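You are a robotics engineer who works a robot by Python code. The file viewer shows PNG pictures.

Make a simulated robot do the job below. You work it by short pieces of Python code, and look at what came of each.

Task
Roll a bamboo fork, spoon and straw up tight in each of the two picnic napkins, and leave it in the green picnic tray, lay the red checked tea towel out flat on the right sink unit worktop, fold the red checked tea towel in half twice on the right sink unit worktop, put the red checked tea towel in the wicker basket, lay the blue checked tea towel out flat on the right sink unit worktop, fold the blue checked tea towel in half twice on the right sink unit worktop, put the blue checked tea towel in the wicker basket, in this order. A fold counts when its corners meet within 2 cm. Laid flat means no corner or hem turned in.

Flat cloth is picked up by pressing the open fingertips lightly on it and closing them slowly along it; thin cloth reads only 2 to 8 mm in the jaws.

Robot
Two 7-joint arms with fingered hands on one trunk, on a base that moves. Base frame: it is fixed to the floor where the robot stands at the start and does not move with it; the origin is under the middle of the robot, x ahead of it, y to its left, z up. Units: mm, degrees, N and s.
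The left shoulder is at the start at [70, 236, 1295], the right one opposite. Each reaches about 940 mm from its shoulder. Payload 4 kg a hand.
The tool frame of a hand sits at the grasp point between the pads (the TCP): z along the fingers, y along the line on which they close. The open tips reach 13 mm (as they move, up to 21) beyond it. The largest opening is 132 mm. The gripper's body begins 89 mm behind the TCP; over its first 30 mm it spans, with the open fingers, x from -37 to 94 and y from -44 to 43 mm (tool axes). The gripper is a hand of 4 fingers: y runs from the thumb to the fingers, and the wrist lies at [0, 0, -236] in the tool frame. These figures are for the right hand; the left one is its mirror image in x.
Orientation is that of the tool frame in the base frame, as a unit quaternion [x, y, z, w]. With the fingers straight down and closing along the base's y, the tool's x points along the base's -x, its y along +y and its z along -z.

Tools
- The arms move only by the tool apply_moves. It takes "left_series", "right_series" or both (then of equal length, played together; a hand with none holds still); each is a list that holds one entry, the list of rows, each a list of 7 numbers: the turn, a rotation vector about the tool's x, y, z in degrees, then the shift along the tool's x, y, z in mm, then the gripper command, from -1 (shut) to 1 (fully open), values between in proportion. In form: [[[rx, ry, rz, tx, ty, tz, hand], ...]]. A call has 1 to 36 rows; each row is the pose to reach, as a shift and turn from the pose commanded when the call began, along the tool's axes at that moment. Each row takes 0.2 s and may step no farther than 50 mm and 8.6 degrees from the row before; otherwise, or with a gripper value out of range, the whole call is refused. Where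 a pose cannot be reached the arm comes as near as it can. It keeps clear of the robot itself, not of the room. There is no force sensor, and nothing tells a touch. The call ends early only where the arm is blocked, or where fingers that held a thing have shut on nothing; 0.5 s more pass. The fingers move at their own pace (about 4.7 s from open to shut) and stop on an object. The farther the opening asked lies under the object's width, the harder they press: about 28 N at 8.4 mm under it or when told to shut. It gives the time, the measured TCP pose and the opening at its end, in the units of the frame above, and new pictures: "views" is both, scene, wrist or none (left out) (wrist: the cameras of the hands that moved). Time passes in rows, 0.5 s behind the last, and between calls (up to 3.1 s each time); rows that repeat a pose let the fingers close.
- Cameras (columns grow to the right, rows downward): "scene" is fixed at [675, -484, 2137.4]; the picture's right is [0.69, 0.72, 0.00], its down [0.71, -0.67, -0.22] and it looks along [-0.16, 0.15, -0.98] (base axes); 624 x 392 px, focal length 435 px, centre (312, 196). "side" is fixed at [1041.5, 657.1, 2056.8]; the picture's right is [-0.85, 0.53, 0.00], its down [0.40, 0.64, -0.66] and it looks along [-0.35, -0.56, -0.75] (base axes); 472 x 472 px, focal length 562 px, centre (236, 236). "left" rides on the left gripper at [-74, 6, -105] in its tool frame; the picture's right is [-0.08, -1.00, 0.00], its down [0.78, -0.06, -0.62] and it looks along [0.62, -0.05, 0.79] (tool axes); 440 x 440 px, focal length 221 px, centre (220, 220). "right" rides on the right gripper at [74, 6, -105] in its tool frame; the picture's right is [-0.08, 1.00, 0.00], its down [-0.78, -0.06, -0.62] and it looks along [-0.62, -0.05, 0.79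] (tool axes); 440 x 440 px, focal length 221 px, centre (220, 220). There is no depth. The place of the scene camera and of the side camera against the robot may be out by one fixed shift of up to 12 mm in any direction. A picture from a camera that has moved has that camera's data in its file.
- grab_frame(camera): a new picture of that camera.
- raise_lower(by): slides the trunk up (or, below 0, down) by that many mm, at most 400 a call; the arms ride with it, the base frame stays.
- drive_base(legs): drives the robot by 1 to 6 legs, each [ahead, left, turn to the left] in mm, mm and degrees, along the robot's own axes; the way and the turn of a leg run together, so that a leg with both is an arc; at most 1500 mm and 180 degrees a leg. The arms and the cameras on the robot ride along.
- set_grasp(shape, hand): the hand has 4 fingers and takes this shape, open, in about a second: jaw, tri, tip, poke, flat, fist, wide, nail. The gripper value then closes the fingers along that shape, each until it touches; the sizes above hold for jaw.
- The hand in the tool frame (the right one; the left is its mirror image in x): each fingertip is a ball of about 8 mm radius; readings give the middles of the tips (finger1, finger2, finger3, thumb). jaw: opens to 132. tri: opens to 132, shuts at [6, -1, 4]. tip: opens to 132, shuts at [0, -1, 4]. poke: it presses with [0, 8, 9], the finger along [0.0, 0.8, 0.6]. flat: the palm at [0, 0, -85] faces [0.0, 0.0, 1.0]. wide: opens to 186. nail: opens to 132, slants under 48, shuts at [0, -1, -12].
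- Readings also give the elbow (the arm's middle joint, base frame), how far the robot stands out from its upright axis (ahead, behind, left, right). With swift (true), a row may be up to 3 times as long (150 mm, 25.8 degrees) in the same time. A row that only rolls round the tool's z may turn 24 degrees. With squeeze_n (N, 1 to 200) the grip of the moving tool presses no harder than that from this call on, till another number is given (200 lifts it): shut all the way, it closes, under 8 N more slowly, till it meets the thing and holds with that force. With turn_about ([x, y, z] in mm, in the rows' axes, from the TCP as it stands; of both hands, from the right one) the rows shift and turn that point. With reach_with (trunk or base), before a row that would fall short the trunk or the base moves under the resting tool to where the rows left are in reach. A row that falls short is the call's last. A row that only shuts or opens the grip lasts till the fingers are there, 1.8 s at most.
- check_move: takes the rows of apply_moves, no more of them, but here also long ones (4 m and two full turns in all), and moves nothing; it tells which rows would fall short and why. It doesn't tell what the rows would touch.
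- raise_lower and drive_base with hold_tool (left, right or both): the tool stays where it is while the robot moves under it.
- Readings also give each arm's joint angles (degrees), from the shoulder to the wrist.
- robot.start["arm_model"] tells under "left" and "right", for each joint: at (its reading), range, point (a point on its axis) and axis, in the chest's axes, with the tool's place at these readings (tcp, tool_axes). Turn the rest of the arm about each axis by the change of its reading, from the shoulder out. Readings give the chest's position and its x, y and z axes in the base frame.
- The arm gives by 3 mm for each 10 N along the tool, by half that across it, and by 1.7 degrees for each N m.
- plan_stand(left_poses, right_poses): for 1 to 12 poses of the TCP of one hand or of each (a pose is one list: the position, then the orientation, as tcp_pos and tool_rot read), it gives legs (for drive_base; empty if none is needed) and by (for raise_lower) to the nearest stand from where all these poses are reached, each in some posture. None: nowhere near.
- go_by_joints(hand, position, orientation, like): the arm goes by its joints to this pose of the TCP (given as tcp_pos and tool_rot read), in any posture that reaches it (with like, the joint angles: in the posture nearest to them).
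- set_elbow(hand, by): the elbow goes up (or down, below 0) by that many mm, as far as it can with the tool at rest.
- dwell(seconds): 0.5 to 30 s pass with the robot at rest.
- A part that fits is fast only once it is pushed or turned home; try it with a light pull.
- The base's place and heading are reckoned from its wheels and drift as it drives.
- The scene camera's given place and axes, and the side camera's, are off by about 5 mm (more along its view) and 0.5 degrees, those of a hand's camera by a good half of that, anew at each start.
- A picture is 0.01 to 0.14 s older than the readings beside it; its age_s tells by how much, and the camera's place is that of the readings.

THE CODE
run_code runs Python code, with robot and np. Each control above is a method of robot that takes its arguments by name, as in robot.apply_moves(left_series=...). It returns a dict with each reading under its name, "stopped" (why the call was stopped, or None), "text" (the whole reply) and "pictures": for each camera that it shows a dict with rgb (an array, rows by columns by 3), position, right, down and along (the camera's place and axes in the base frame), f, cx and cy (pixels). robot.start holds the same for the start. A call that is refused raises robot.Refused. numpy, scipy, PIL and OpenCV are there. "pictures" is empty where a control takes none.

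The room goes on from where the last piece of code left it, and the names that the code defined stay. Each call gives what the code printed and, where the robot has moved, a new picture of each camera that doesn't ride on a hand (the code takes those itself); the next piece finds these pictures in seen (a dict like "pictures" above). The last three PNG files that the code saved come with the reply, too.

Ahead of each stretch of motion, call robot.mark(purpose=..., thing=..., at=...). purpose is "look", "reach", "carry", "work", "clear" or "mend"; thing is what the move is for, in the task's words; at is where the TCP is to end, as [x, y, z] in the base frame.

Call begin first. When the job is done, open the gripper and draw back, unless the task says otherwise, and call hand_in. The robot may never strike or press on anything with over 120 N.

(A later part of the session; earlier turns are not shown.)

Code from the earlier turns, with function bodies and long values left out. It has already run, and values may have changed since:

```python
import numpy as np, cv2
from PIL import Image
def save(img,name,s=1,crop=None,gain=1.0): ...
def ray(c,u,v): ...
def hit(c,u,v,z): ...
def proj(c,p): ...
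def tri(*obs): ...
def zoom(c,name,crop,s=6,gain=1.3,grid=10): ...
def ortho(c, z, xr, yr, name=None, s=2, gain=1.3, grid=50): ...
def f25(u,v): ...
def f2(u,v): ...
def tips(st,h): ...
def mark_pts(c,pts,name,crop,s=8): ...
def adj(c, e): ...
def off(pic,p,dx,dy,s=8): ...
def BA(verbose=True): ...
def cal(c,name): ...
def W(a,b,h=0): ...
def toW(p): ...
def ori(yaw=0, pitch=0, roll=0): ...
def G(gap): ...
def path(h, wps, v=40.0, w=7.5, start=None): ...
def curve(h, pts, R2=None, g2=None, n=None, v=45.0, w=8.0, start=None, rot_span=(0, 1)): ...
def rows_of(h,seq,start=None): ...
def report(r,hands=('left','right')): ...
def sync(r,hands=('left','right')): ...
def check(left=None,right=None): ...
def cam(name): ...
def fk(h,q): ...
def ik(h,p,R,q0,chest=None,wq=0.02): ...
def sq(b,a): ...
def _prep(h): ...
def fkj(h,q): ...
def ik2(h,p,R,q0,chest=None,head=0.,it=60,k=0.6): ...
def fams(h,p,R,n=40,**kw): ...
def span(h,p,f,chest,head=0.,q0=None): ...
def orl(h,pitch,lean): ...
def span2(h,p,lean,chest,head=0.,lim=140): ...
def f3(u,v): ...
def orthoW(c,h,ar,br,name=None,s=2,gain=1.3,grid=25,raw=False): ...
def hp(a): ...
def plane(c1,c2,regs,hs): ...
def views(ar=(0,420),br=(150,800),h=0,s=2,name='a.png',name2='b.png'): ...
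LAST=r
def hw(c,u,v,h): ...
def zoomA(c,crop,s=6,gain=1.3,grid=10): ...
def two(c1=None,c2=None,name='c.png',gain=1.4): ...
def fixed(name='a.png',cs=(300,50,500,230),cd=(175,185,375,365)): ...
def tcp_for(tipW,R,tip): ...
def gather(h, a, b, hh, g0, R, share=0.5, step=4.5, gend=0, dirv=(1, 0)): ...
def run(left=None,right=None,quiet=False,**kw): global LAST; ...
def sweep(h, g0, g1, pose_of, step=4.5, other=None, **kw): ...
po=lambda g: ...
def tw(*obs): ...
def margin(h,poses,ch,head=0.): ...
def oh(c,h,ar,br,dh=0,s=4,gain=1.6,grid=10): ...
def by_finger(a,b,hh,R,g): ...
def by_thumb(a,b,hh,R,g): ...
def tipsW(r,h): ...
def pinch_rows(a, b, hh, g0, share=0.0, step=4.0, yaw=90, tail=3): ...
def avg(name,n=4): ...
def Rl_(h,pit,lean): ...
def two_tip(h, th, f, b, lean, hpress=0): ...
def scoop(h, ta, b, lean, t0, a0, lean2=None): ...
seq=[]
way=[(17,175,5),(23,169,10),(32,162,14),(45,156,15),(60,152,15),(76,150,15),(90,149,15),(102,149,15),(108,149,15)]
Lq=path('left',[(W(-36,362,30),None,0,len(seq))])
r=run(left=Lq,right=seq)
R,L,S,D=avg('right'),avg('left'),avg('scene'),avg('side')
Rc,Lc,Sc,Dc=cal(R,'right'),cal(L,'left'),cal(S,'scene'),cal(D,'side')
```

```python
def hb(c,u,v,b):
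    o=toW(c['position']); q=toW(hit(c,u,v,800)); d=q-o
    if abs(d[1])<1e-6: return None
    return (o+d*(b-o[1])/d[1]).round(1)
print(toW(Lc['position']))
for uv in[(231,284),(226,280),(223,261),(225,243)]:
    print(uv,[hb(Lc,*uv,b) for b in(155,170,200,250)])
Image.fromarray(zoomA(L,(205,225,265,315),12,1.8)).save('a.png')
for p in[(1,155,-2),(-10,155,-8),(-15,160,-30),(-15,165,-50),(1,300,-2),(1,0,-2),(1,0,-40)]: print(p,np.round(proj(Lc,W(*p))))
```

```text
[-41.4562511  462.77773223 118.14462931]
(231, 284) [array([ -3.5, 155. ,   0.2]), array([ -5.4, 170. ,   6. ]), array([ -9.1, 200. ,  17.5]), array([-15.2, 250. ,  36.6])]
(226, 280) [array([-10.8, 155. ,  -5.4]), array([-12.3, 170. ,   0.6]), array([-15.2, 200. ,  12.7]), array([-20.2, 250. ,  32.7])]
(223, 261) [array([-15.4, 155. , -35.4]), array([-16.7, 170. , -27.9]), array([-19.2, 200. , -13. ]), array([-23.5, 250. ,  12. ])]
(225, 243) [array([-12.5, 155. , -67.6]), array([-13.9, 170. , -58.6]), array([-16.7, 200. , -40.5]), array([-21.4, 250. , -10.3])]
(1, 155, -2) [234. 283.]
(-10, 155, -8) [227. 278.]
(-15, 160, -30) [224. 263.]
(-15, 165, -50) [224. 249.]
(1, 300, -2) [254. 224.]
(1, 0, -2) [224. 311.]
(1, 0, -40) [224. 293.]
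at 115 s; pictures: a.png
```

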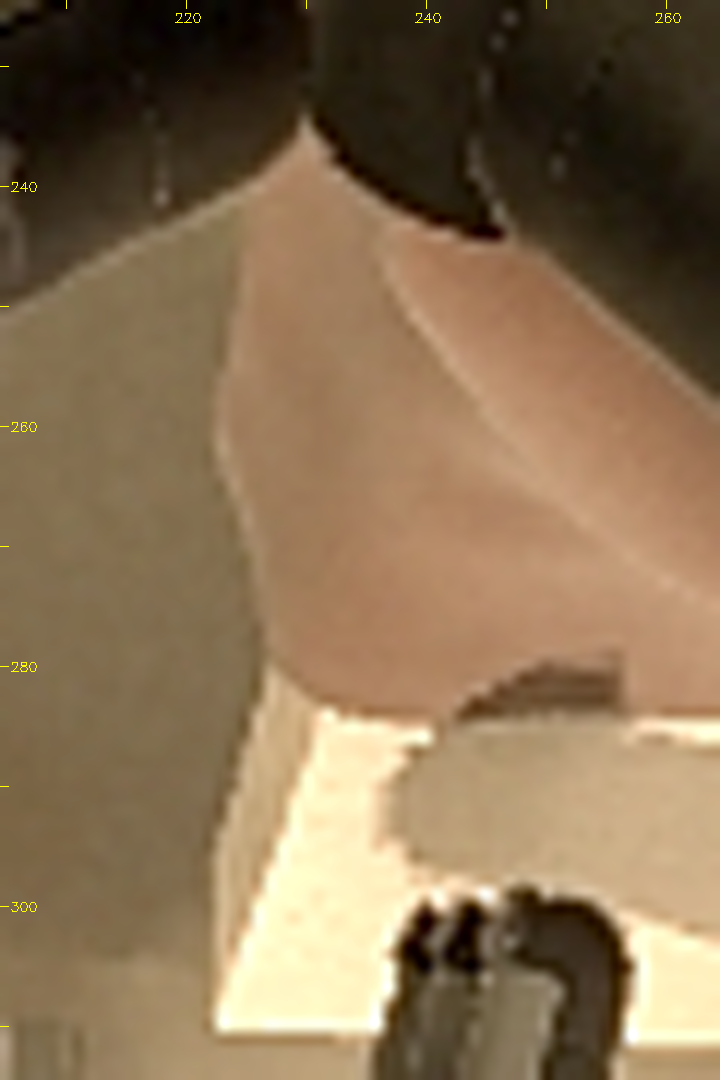

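```python
robot.mark(purpose='reach',thing='brown picnic napkin',at=list(W(-35,172,15)))
way=[(104,149,19,15),(85,153,27,14),(55,162,28,9),(28,169,24,4),(14,172,17,1),(12,172,10.5,0)]
seq=[by_thumb(a,b,hh,Rl_('right',pt,15),70) for a,b,hh,pt in way]
r=run(right=seq)
R,L=two()
S,D=fixed(cs=(210,110,410,310),cd=(175,110,375,310))
print(tipsW(r,'right'))
```

```text
right W [-32.9 171.4  16.1] err [0.1 0.4 1.7] rot err [ 0.2 -0.3 -0.2] gap 70.2 jaw
   tips [[23.9, 43.1, 4.6], [-0.3, 42.4, 5.0], [-23.3, 42.6, 5.6], [-0.5, -44.6, 3.5]] tip h [ 5.2 11.2 16.7 13. ]
   q [105.7, 98.7, -117.5, 129.4, -73.0, 2.7, -54.3] elbow [50.2, -583.0, 1275.2]
t 116.3 chest [2.5, -3.1, 1295.6] stopped None
[[-75.9 149.4   5.2]
 [-75.3 172.9  11.2]
 [-75.6 195.2  16.7]
 [ 11.7 172.9  13. ]]
at 117 s; pictures: scene, side, c.png, a.png
```

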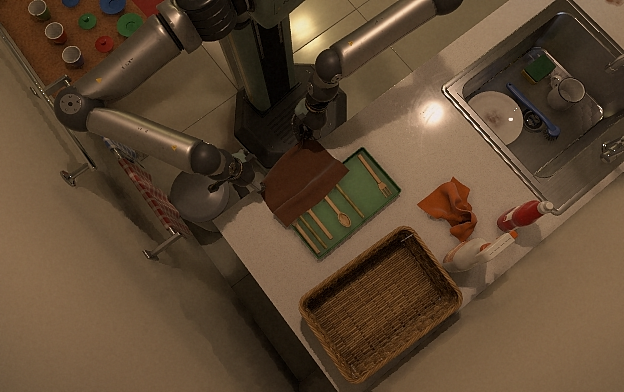

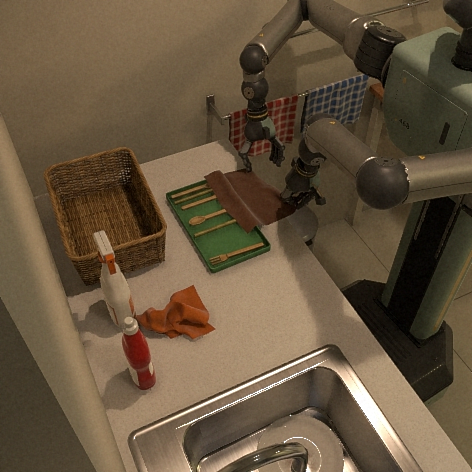

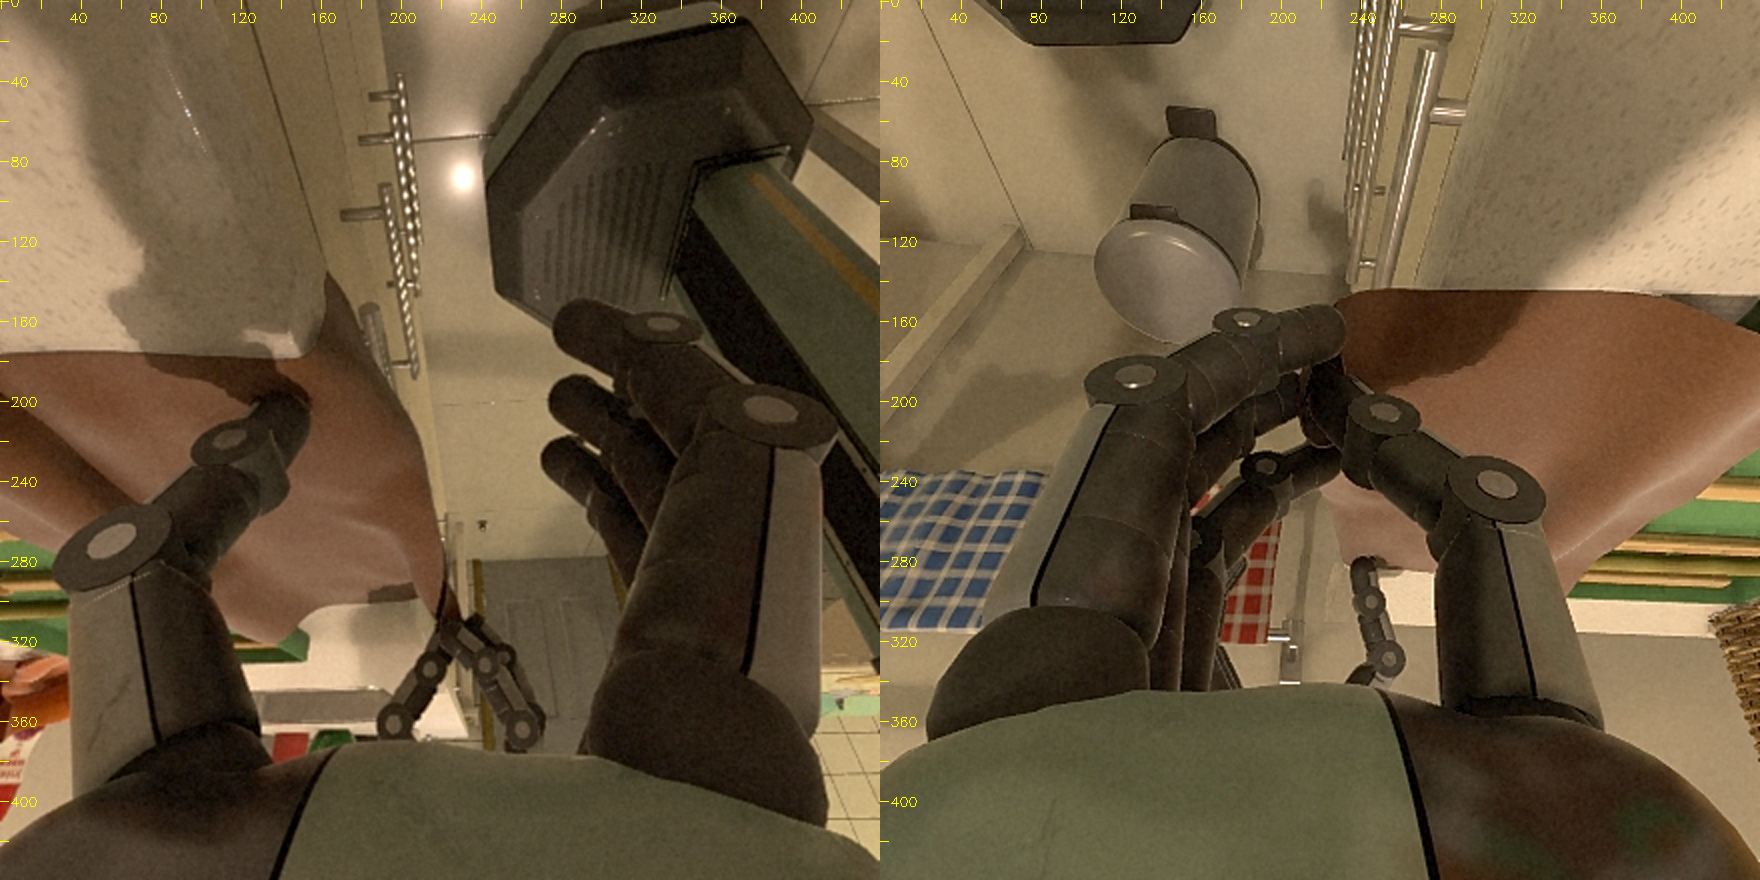

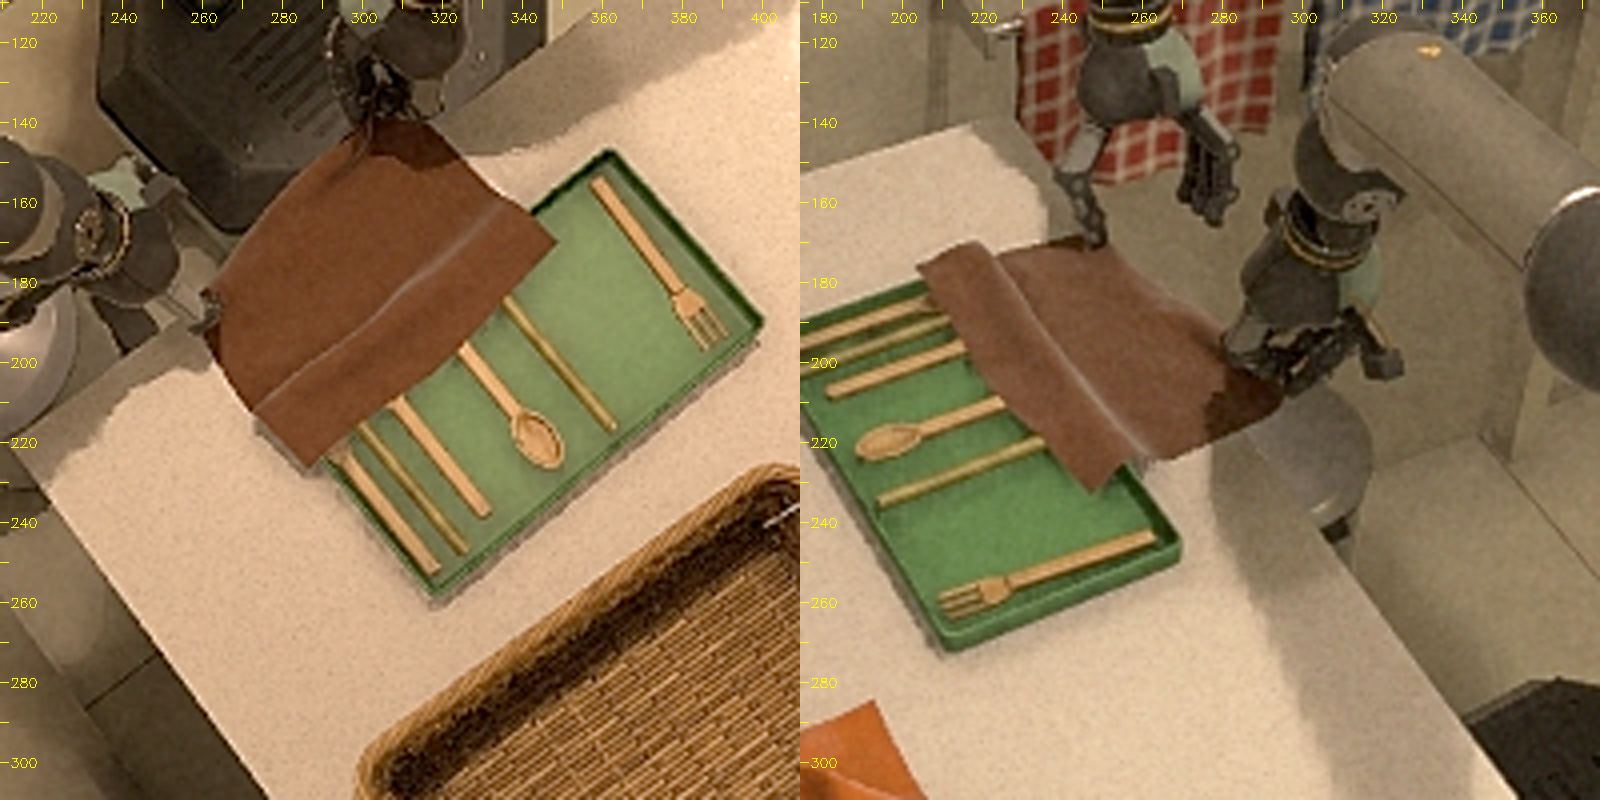

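```python
Rc=cal(R,'right'); print([hw(Rc,163,135,h) for h in(-20,-35,-50)])
robot.mark(purpose='work',thing='brown picnic napkin',at=list(W(-8,170,15)))
seq=[by_thumb(a,171,10,Rl_('right',0,15),70) for a in(17,25,33,38)]
r=run(right=seq)
R,L=two()
S,D=fixed(cs=(210,110,410,310),cd=(175,110,375,310))
print(tipsW(r,'right'))
```

```text
[array([ -3.4, 144.5, -20. ]), array([  1.3, 153.6, -35. ]), array([  6.1, 162.8, -50. ])]
right W [ -8.2 170.3  16.2] err [-1.2  0.4  2.3] rot err [ 0.7 -0.3 -0.3] gap 68.4 jaw
   tips [[23.9, 43.1, 4.6], [-0.3, 42.4, 5.0], [-23.3, 42.6, 5.6], [0.1, -42.5, 3.5]] tip h [ 4.9 10.9 16.4 13.3]
   q [105.1, 94.8, -117.3, 125.5, -71.1, 3.8, -54.4] elbow [73.0, -583.9, 1281.8]
t 118.0 chest [1.7, -2.4, 1295.4] stopped None
[[-51.1 148.4   4.9]
 [-50.5 171.9  10.9]
 [-50.9 194.2  16.4]
 [ 34.3 171.2  13.3]]
at 119 s; pictures: scene, side, c.png, a.png
```

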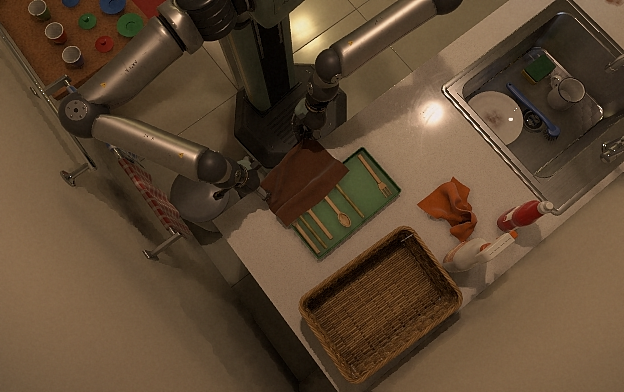

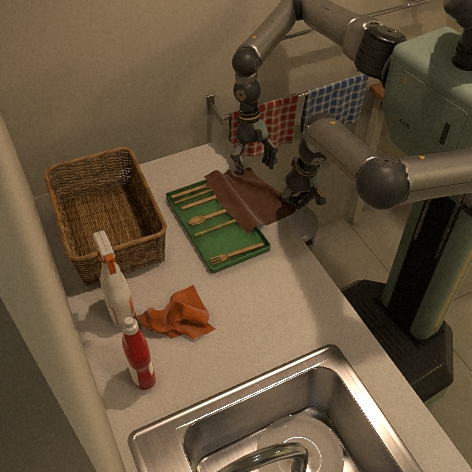

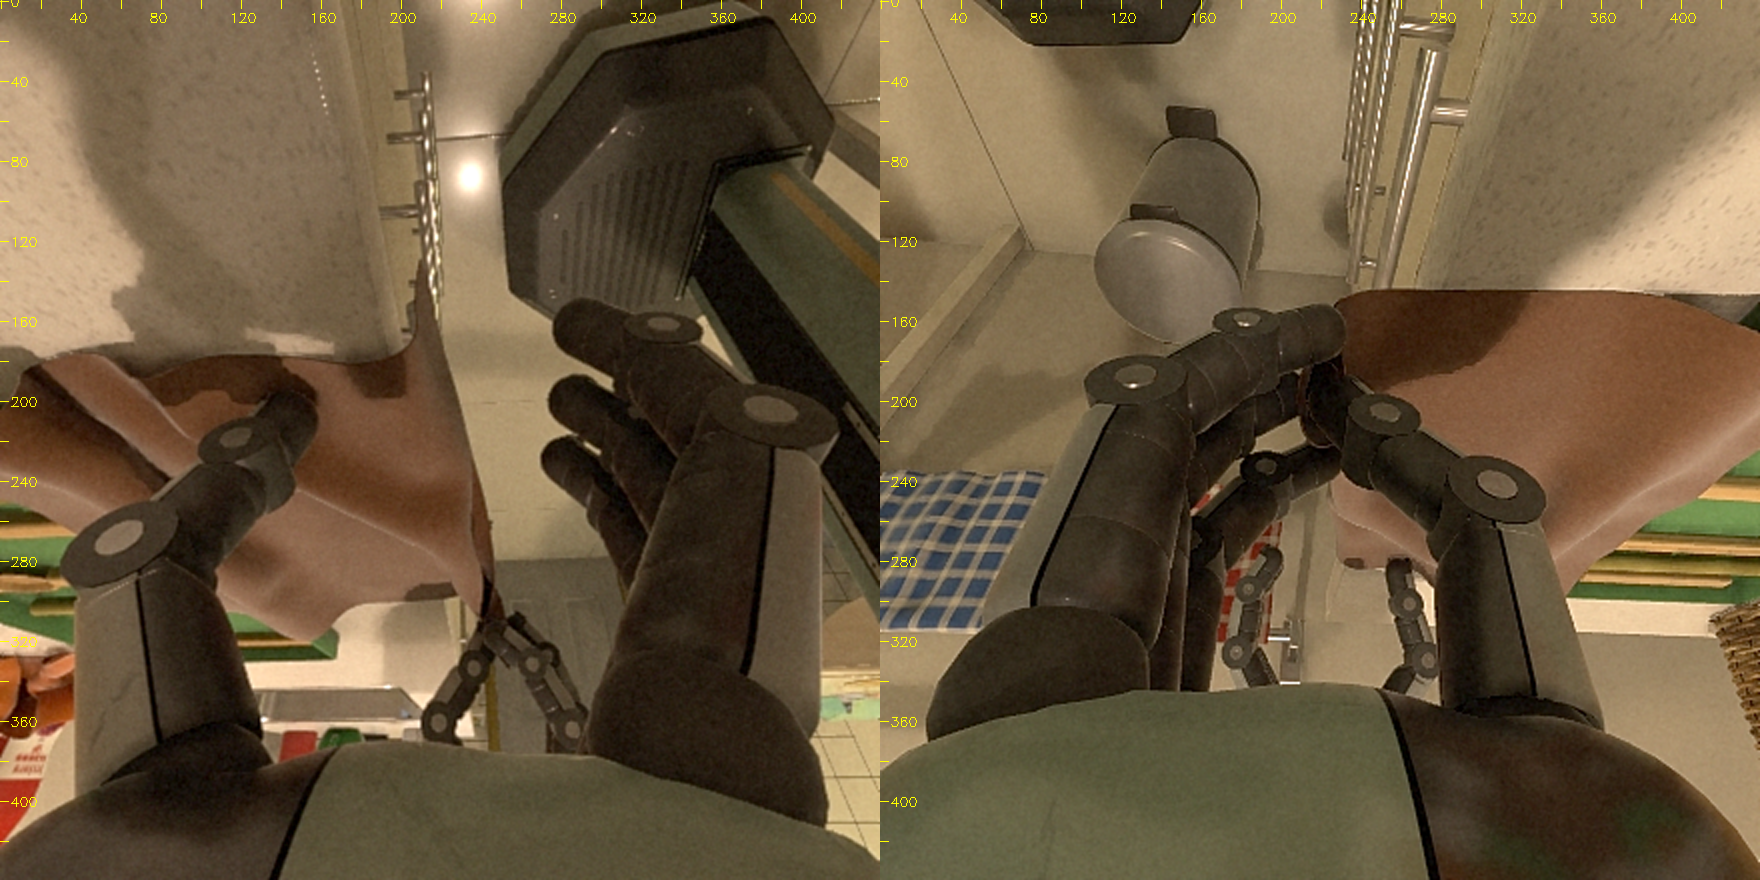

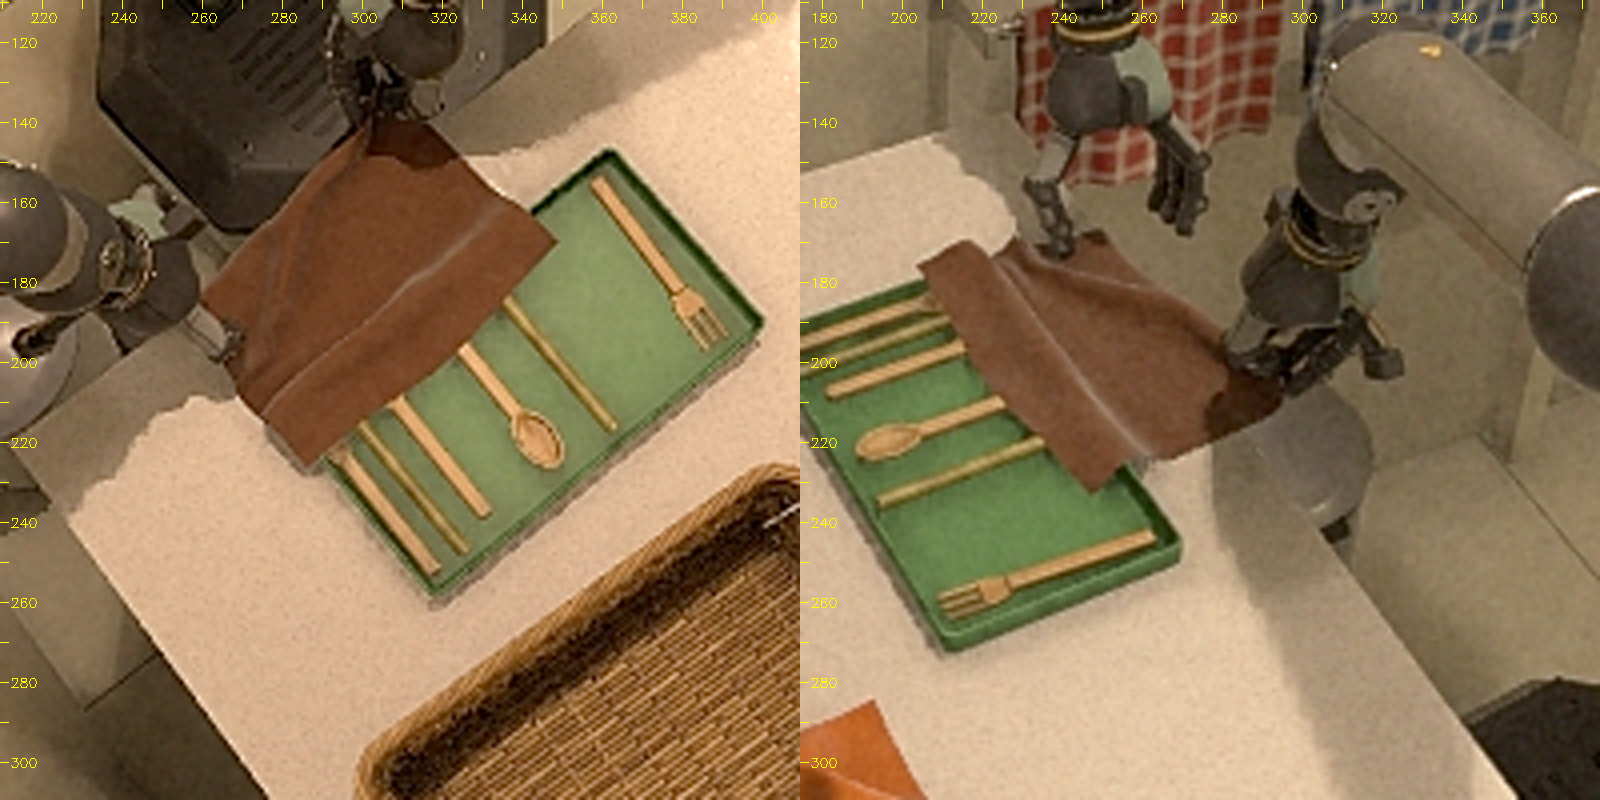

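```python
R,L=avg('right'),avg('left'); Rc,Lc=cal(R,'right'),cal(L,'left')
print([hw(Rc,212,125,h) for h in(-10,-20,-35,-50,-65)])
print(hw(Rc,190,179,4.5),hw(Rc,205,172,0))
for h in(-10,-20,-35,-50,-65):
    p=hw(Rc,212,125,h); print(h,np.round(proj(Lc,W(p[0]-2,p[1],p[2]-5.5))))
Image.fromarray(np.hstack([zoomA(R,(170,105,270,255),6,2.0),zoomA(L,(190,200,290,350),6,1.8)])).save('a.png')
```

```text
[array([ -8.5, 134.1, -10. ]), array([ -7.8, 139.9, -20. ]), array([ -6.6, 148.6, -35. ]), array([ -5.5, 157.3, -50. ]), array([ -4.4, 166. , -65. ])]
[  6.5 157.4   4.5] [ -2.1 156.9   0. ]
-10 [225. 279.]
-20 [226. 271.]
-35 [227. 260.]
-50 [228. 249.]
-65 [229. 238.]
at 119 s; pictures: a.png
```

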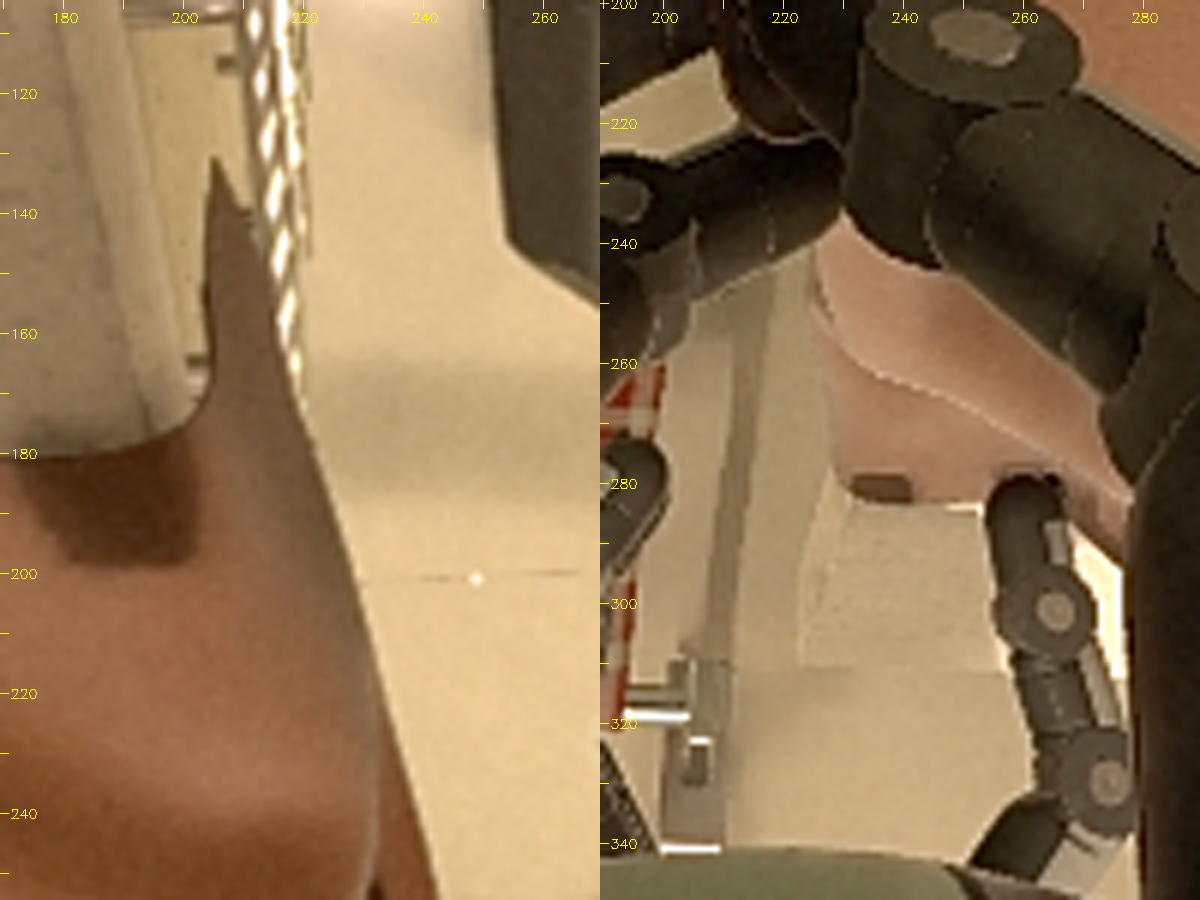

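```python
way=[(44,2),(52,5),(58,7),(61,8)]
seq=[by_thumb(a,171,10,Rl_('right',0,15),80) for a,pt in way]
seq=[by_thumb(a,171,10,Rl_('right',0,15),g) for a,g in[(44,74),(52,80),(58,86),(61,90)]]
Lq=path('left',[(W(-22,362,30),None,0,len(seq))])
r=run(left=Lq,right=seq)
R,L=two()
S,D=fixed(cs=(210,110,410,310),cd=(175,110,375,310))
print(tipsW(r,'right'))
```

```text
left W [-22.4 361.4  30.9] err [-0.4 -0.6  0.9] rot err [-0.2  0.1 -0.1] gap 0.0 jaw
   tips [[-22.8, 2.0, 3.6], [0.6, 10.9, 7.9], [22.4, -2.9, 4.6], [-0.4, -5.4, 3.3]] tip h [21.5 23.5 32.3 27.6]
   q [96.0, -9.0, -104.6, 100.7, -58.9, -0.6, 14.0] elbow [407.1, 151.0, 1323.2]
right W [  5.6 169.7  14.8] err [-0.4 -0.2  0.9] rot err [ 0.4 -0.4 -0.2] gap 90.2 jaw
   tips [[23.4, 52.2, 5.2], [0.1, 52.2, 6.5], [-22.6, 51.4, 5.2], [0.2, -59.7, 3.9]] tip h [ 3.2  8.1 15.4 11.5]
   q [104.7, 92.4, -117.2, 123.2, -70.4, 4.7, -54.3] elbow [86.0, -584.1, 1285.2]
t 120.0 chest [3.2, -2.8, 1295.6] stopped None
[[-46.5 148.5   3.2]
 [-46.5 171.3   8.1]
 [-45.8 192.8  15.4]
 [ 65.4 170.6  11.5]]
at 120 s; pictures: scene, side, c.png, a.png
```

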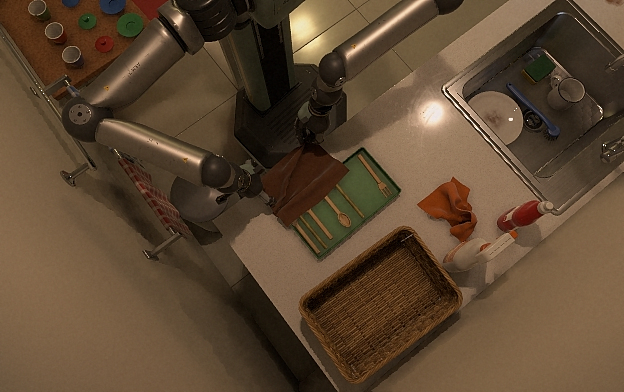

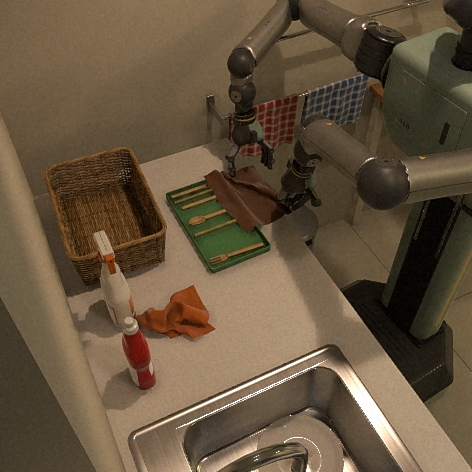

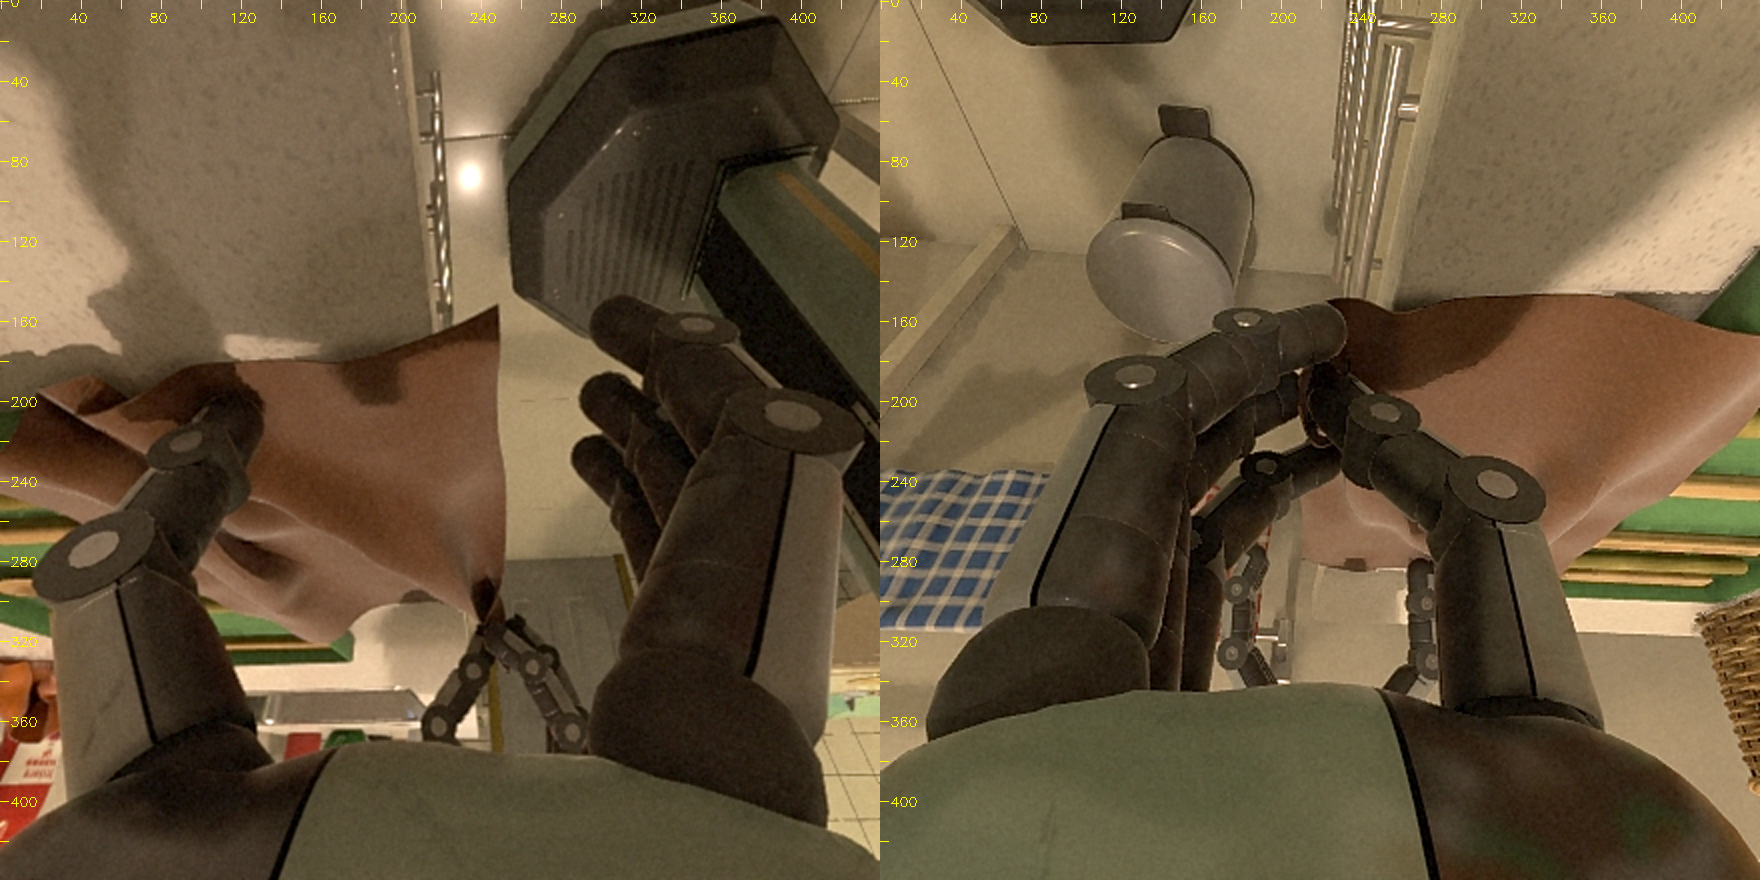

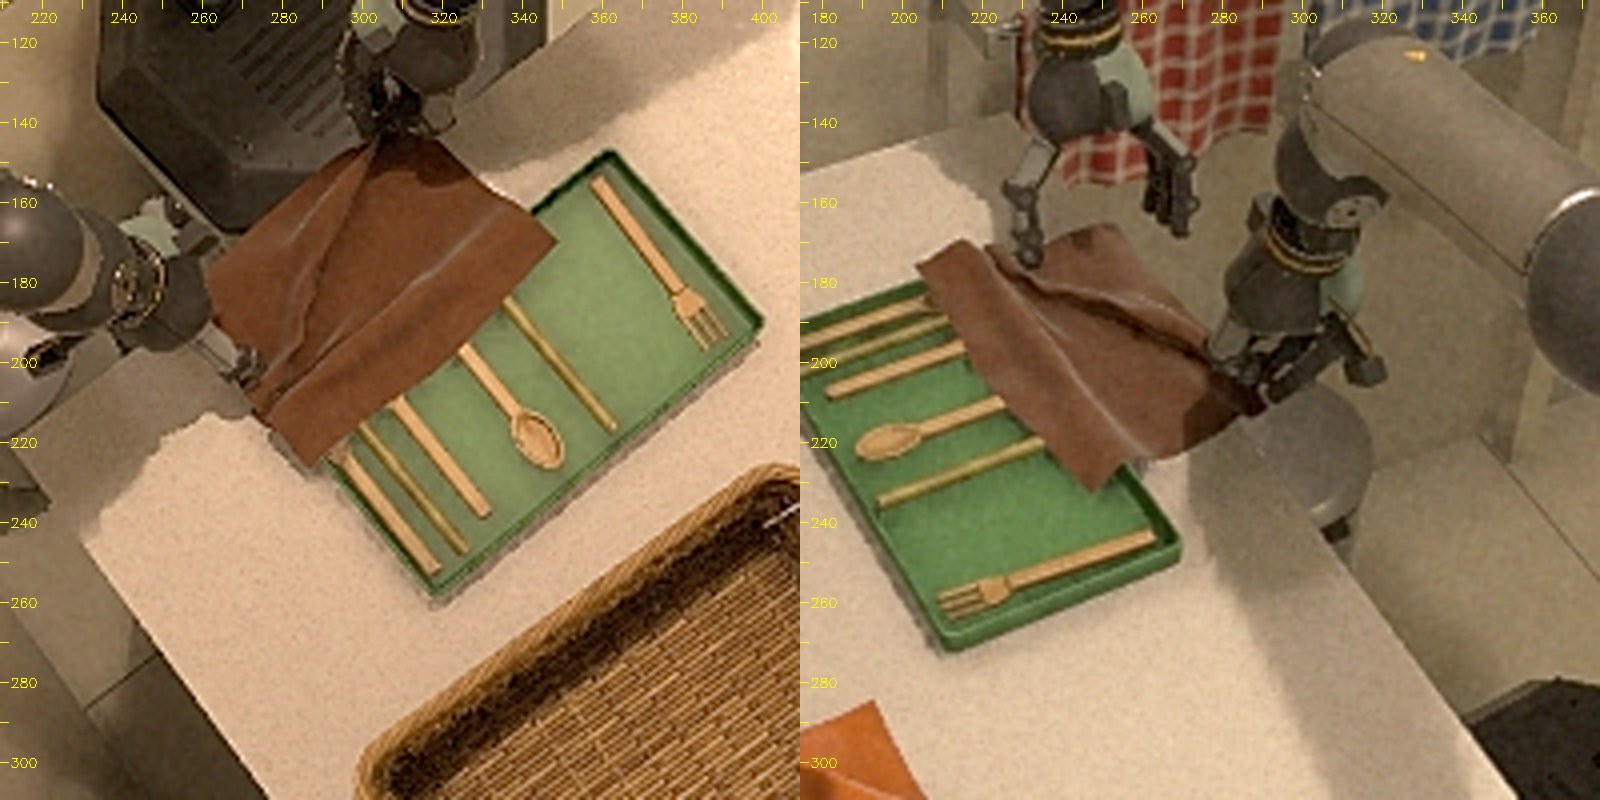

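```python
Rc=cal(R,'right'); print([hw(Rc,248,152,h) for h in(0,-8,-15)])
th=(62,10.5)
way=[(-46,-3),(-44,-14),(-39,-22),(-33,-26),(-27,-27),(-21,-27),(-15,-25),(-11,-21),(-9,-14),(-9,-6),(-9,2),(-9,10),(-7,17),(-2,19),(4,19)]
seq=[two_tip('right',th,f,171,15) for f in way]
for ta,thh in[(60,17),(55,19),(49,19),(43,19),(37,19),(31,19),(25,19)]:
    seq.append(two_tip('right',(ta,thh),(5,19),171,15))
print([round(s[2]) for s in seq])
p,Rr,_=by_finger(5,171,19,Rl_('right',2,15),0)
seq+=[(p,Rr,0.)]*4
check(right=seq)
robot.mark(purpose='reach',thing='brown picnic napkin',at=list(p))
r=run(right=seq,squeeze_n=12)
R,L=two()
S,D=fixed(cs=(210,110,410,310),cd=(175,110,375,310))
print(tipsW(r,'right'))
```

```text
[array([-13.6, 143.9,   0. ]), array([-14.5, 149.9,  -8. ]), array([-15.2, 155.1, -15. ])]
[91, 91, 88, 84, 79, 73, 67, 62, 57, 55, 54, 53, 51, 47, 41, 37, 32, 26, 20, 14, 8, 2]
every row is in reach
right fingertips at the last pose, as now bent (base frame): [[307.0, -408.0, 924.0], [310.0, -386.0, 929.0], [312.0, -364.0, 935.0], [421.0, -398.0, 928.0]]
right W [ 13.1 168.8  23.2] err [-0.1 -0.9 -0.3] rot err [-0.  -0.   0.2] gap 0.0 jaw
   tips [[22.1, -1.5, 3.4], [0.9, 8.6, 8.0], [-23.2, 0.9, 4.2], [0.1, -8.2, 4.5]] tip h [14.1 15.6 25.2 18.5]
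   q [102.4, 89.4, -113.5, 120.8, -73.1, 7.5, -52.7] elbow [104.8, -583.1, 1291.1]
t 125.9 chest [3.6, -3.1, 1295.7] stopped None
[[ 14.2 148.3  14.1]
 [  4.2 170.   15.6]
 [ 12.3 192.3  25.2]
 [ 21.1 169.8  18.5]]
at 126 s; pictures: scene, side, c.png, a.png
```

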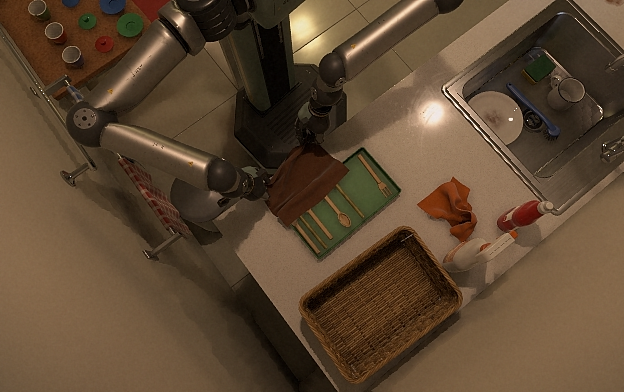

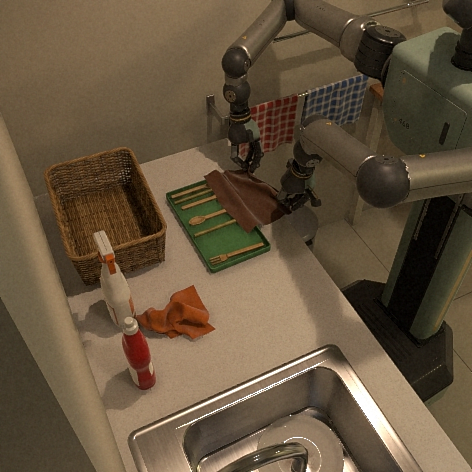

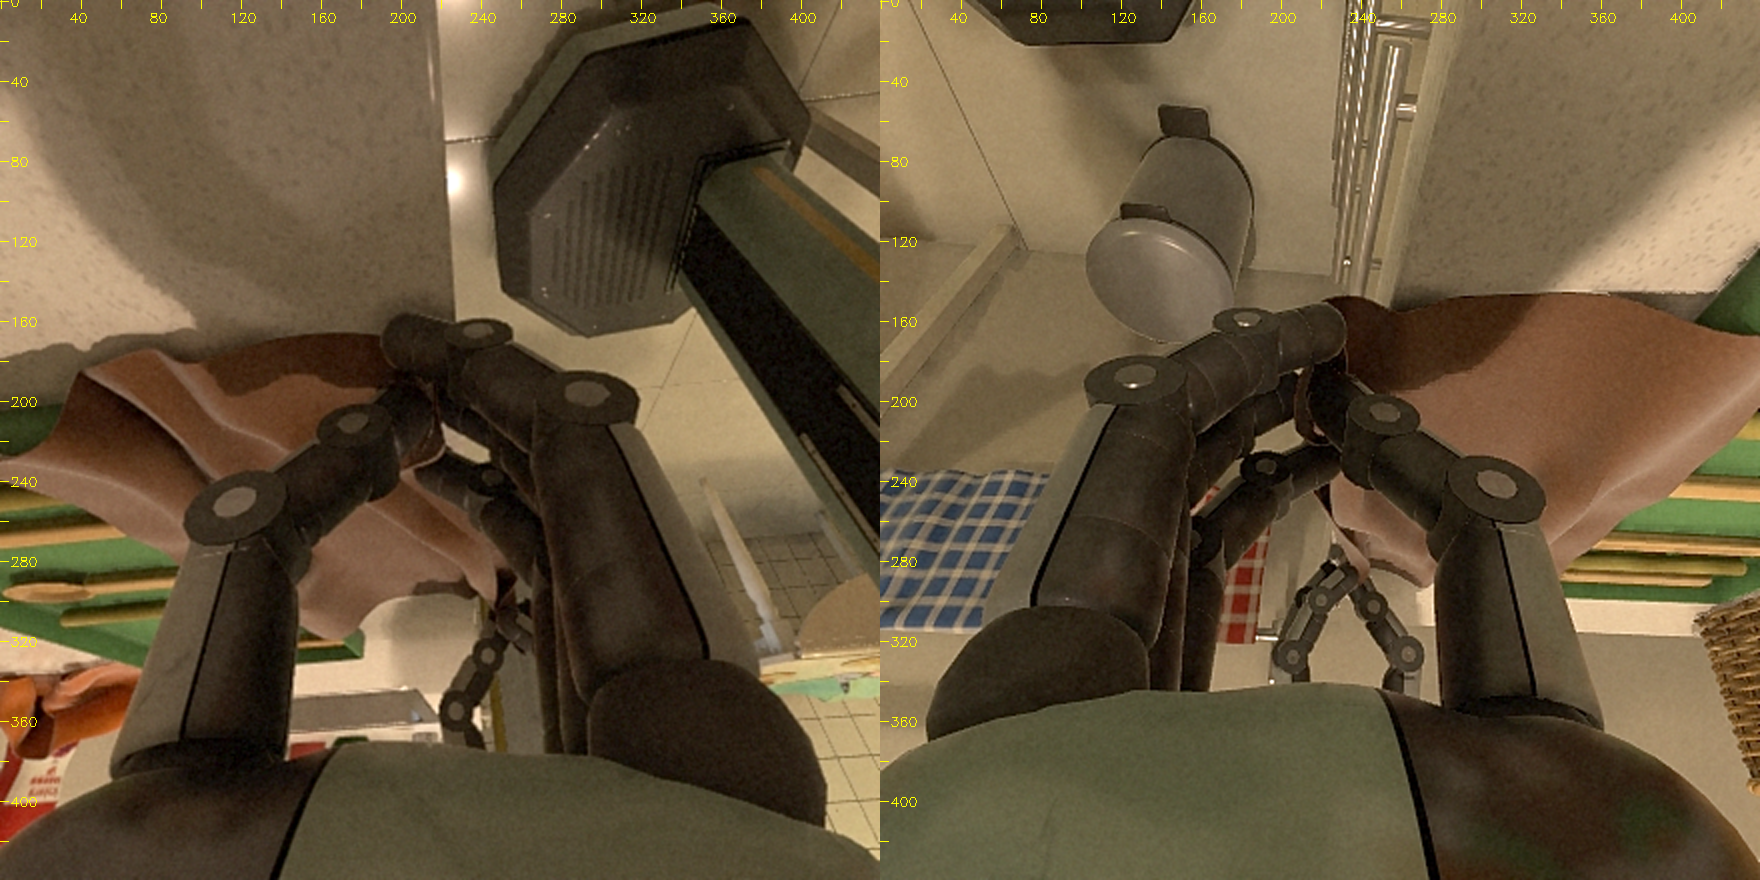

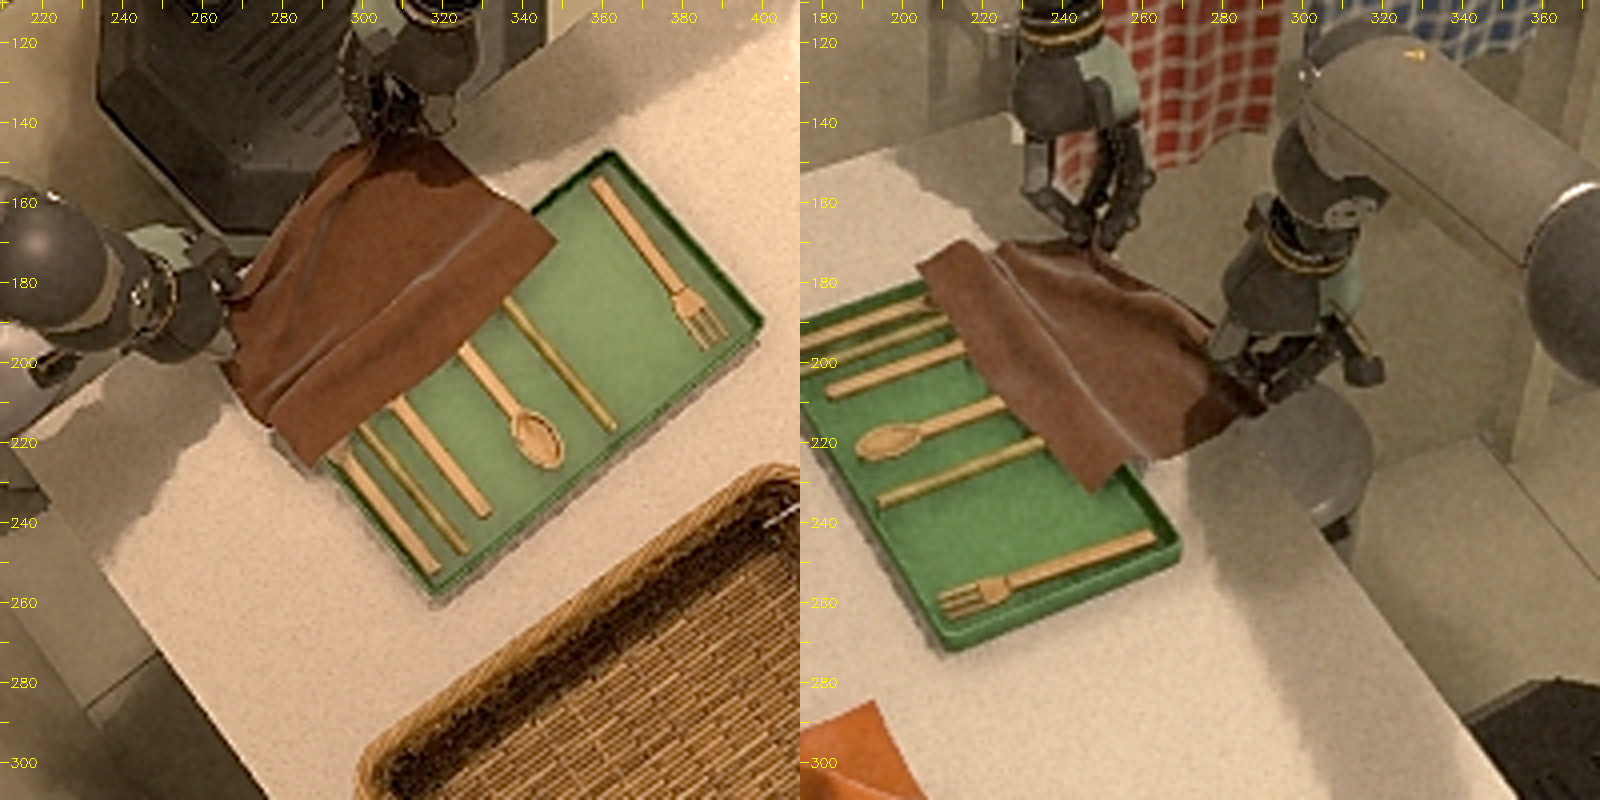

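```python
robot.mark(purpose='carry',thing='brown picnic napkin',at=list(W(40,300,265)))
Lq=curve('left',[W(-10,366,90),W(10,375,200),W(40,403,265)],Rl_('left',0,15),0,n=12)
Rq=curve('right',[W(10,165,85),W(15,170,200),W(40,197,265)],Rl_('right',0,15),0,n=12)
check(left=Lq,right=Rq)
r=run(left=Lq,right=Rq)
R,L=two()
S,D=fixed(cs=(210,90,410,290),cd=(165,70,365,270))
```

```text
every row is in reach
left fingertips at the last pose, as now bent (base frame): [[411.0, -143.0, 1166.0], [400.0, -165.0, 1168.0], [411.0, -187.0, 1178.0], [417.0, -166.0, 1172.0]]
right fingertips at the last pose, as now bent (base frame): [[391.0, -390.0, 1165.0], [381.0, -366.0, 1167.0], [392.0, -346.0, 1177.0], [398.0, -368.0, 1170.0]]
left W [ 39.6 401.2 266.1] err [-0.4 -1.8  1.1] rot err [-0.2 -0.  -0.2] gap 0.0 jaw
   tips [[-23.0, 0.6, 4.5], [0.0, 13.3, 8.5], [23.6, -3.3, 3.3], [-0.2, -3.9, 2.8]] tip h [255.8 257.9 269.  263.3]
   q [120.9, 0.6, -91.3, 95.6, -68.3, 29.4, 9.1] elbow [369.0, 207.9, 1473.1]
right W [ 39.1 195.8 264.7] err [-0.9 -1.2 -0.3] rot err [-0.1 -0.1 -0. ] gap 0.0 jaw
   tips [[23.2, -6.7, 2.3], [-0.3, 11.9, 8.5], [-22.9, -2.0, 2.8], [-0.2, -4.5, 3.9]] tip h [256.4 256.6 268.  261. ]
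   q [4.5, 122.6, 7.4, 122.2, -67.3, 44.1, -39.8] elbow [85.9, -525.8, 1487.1]
t 132.6 chest [3.6, -2.5, 1294.6] stopped None
at 134 s; pictures: scene, side, c.png, a.png
```

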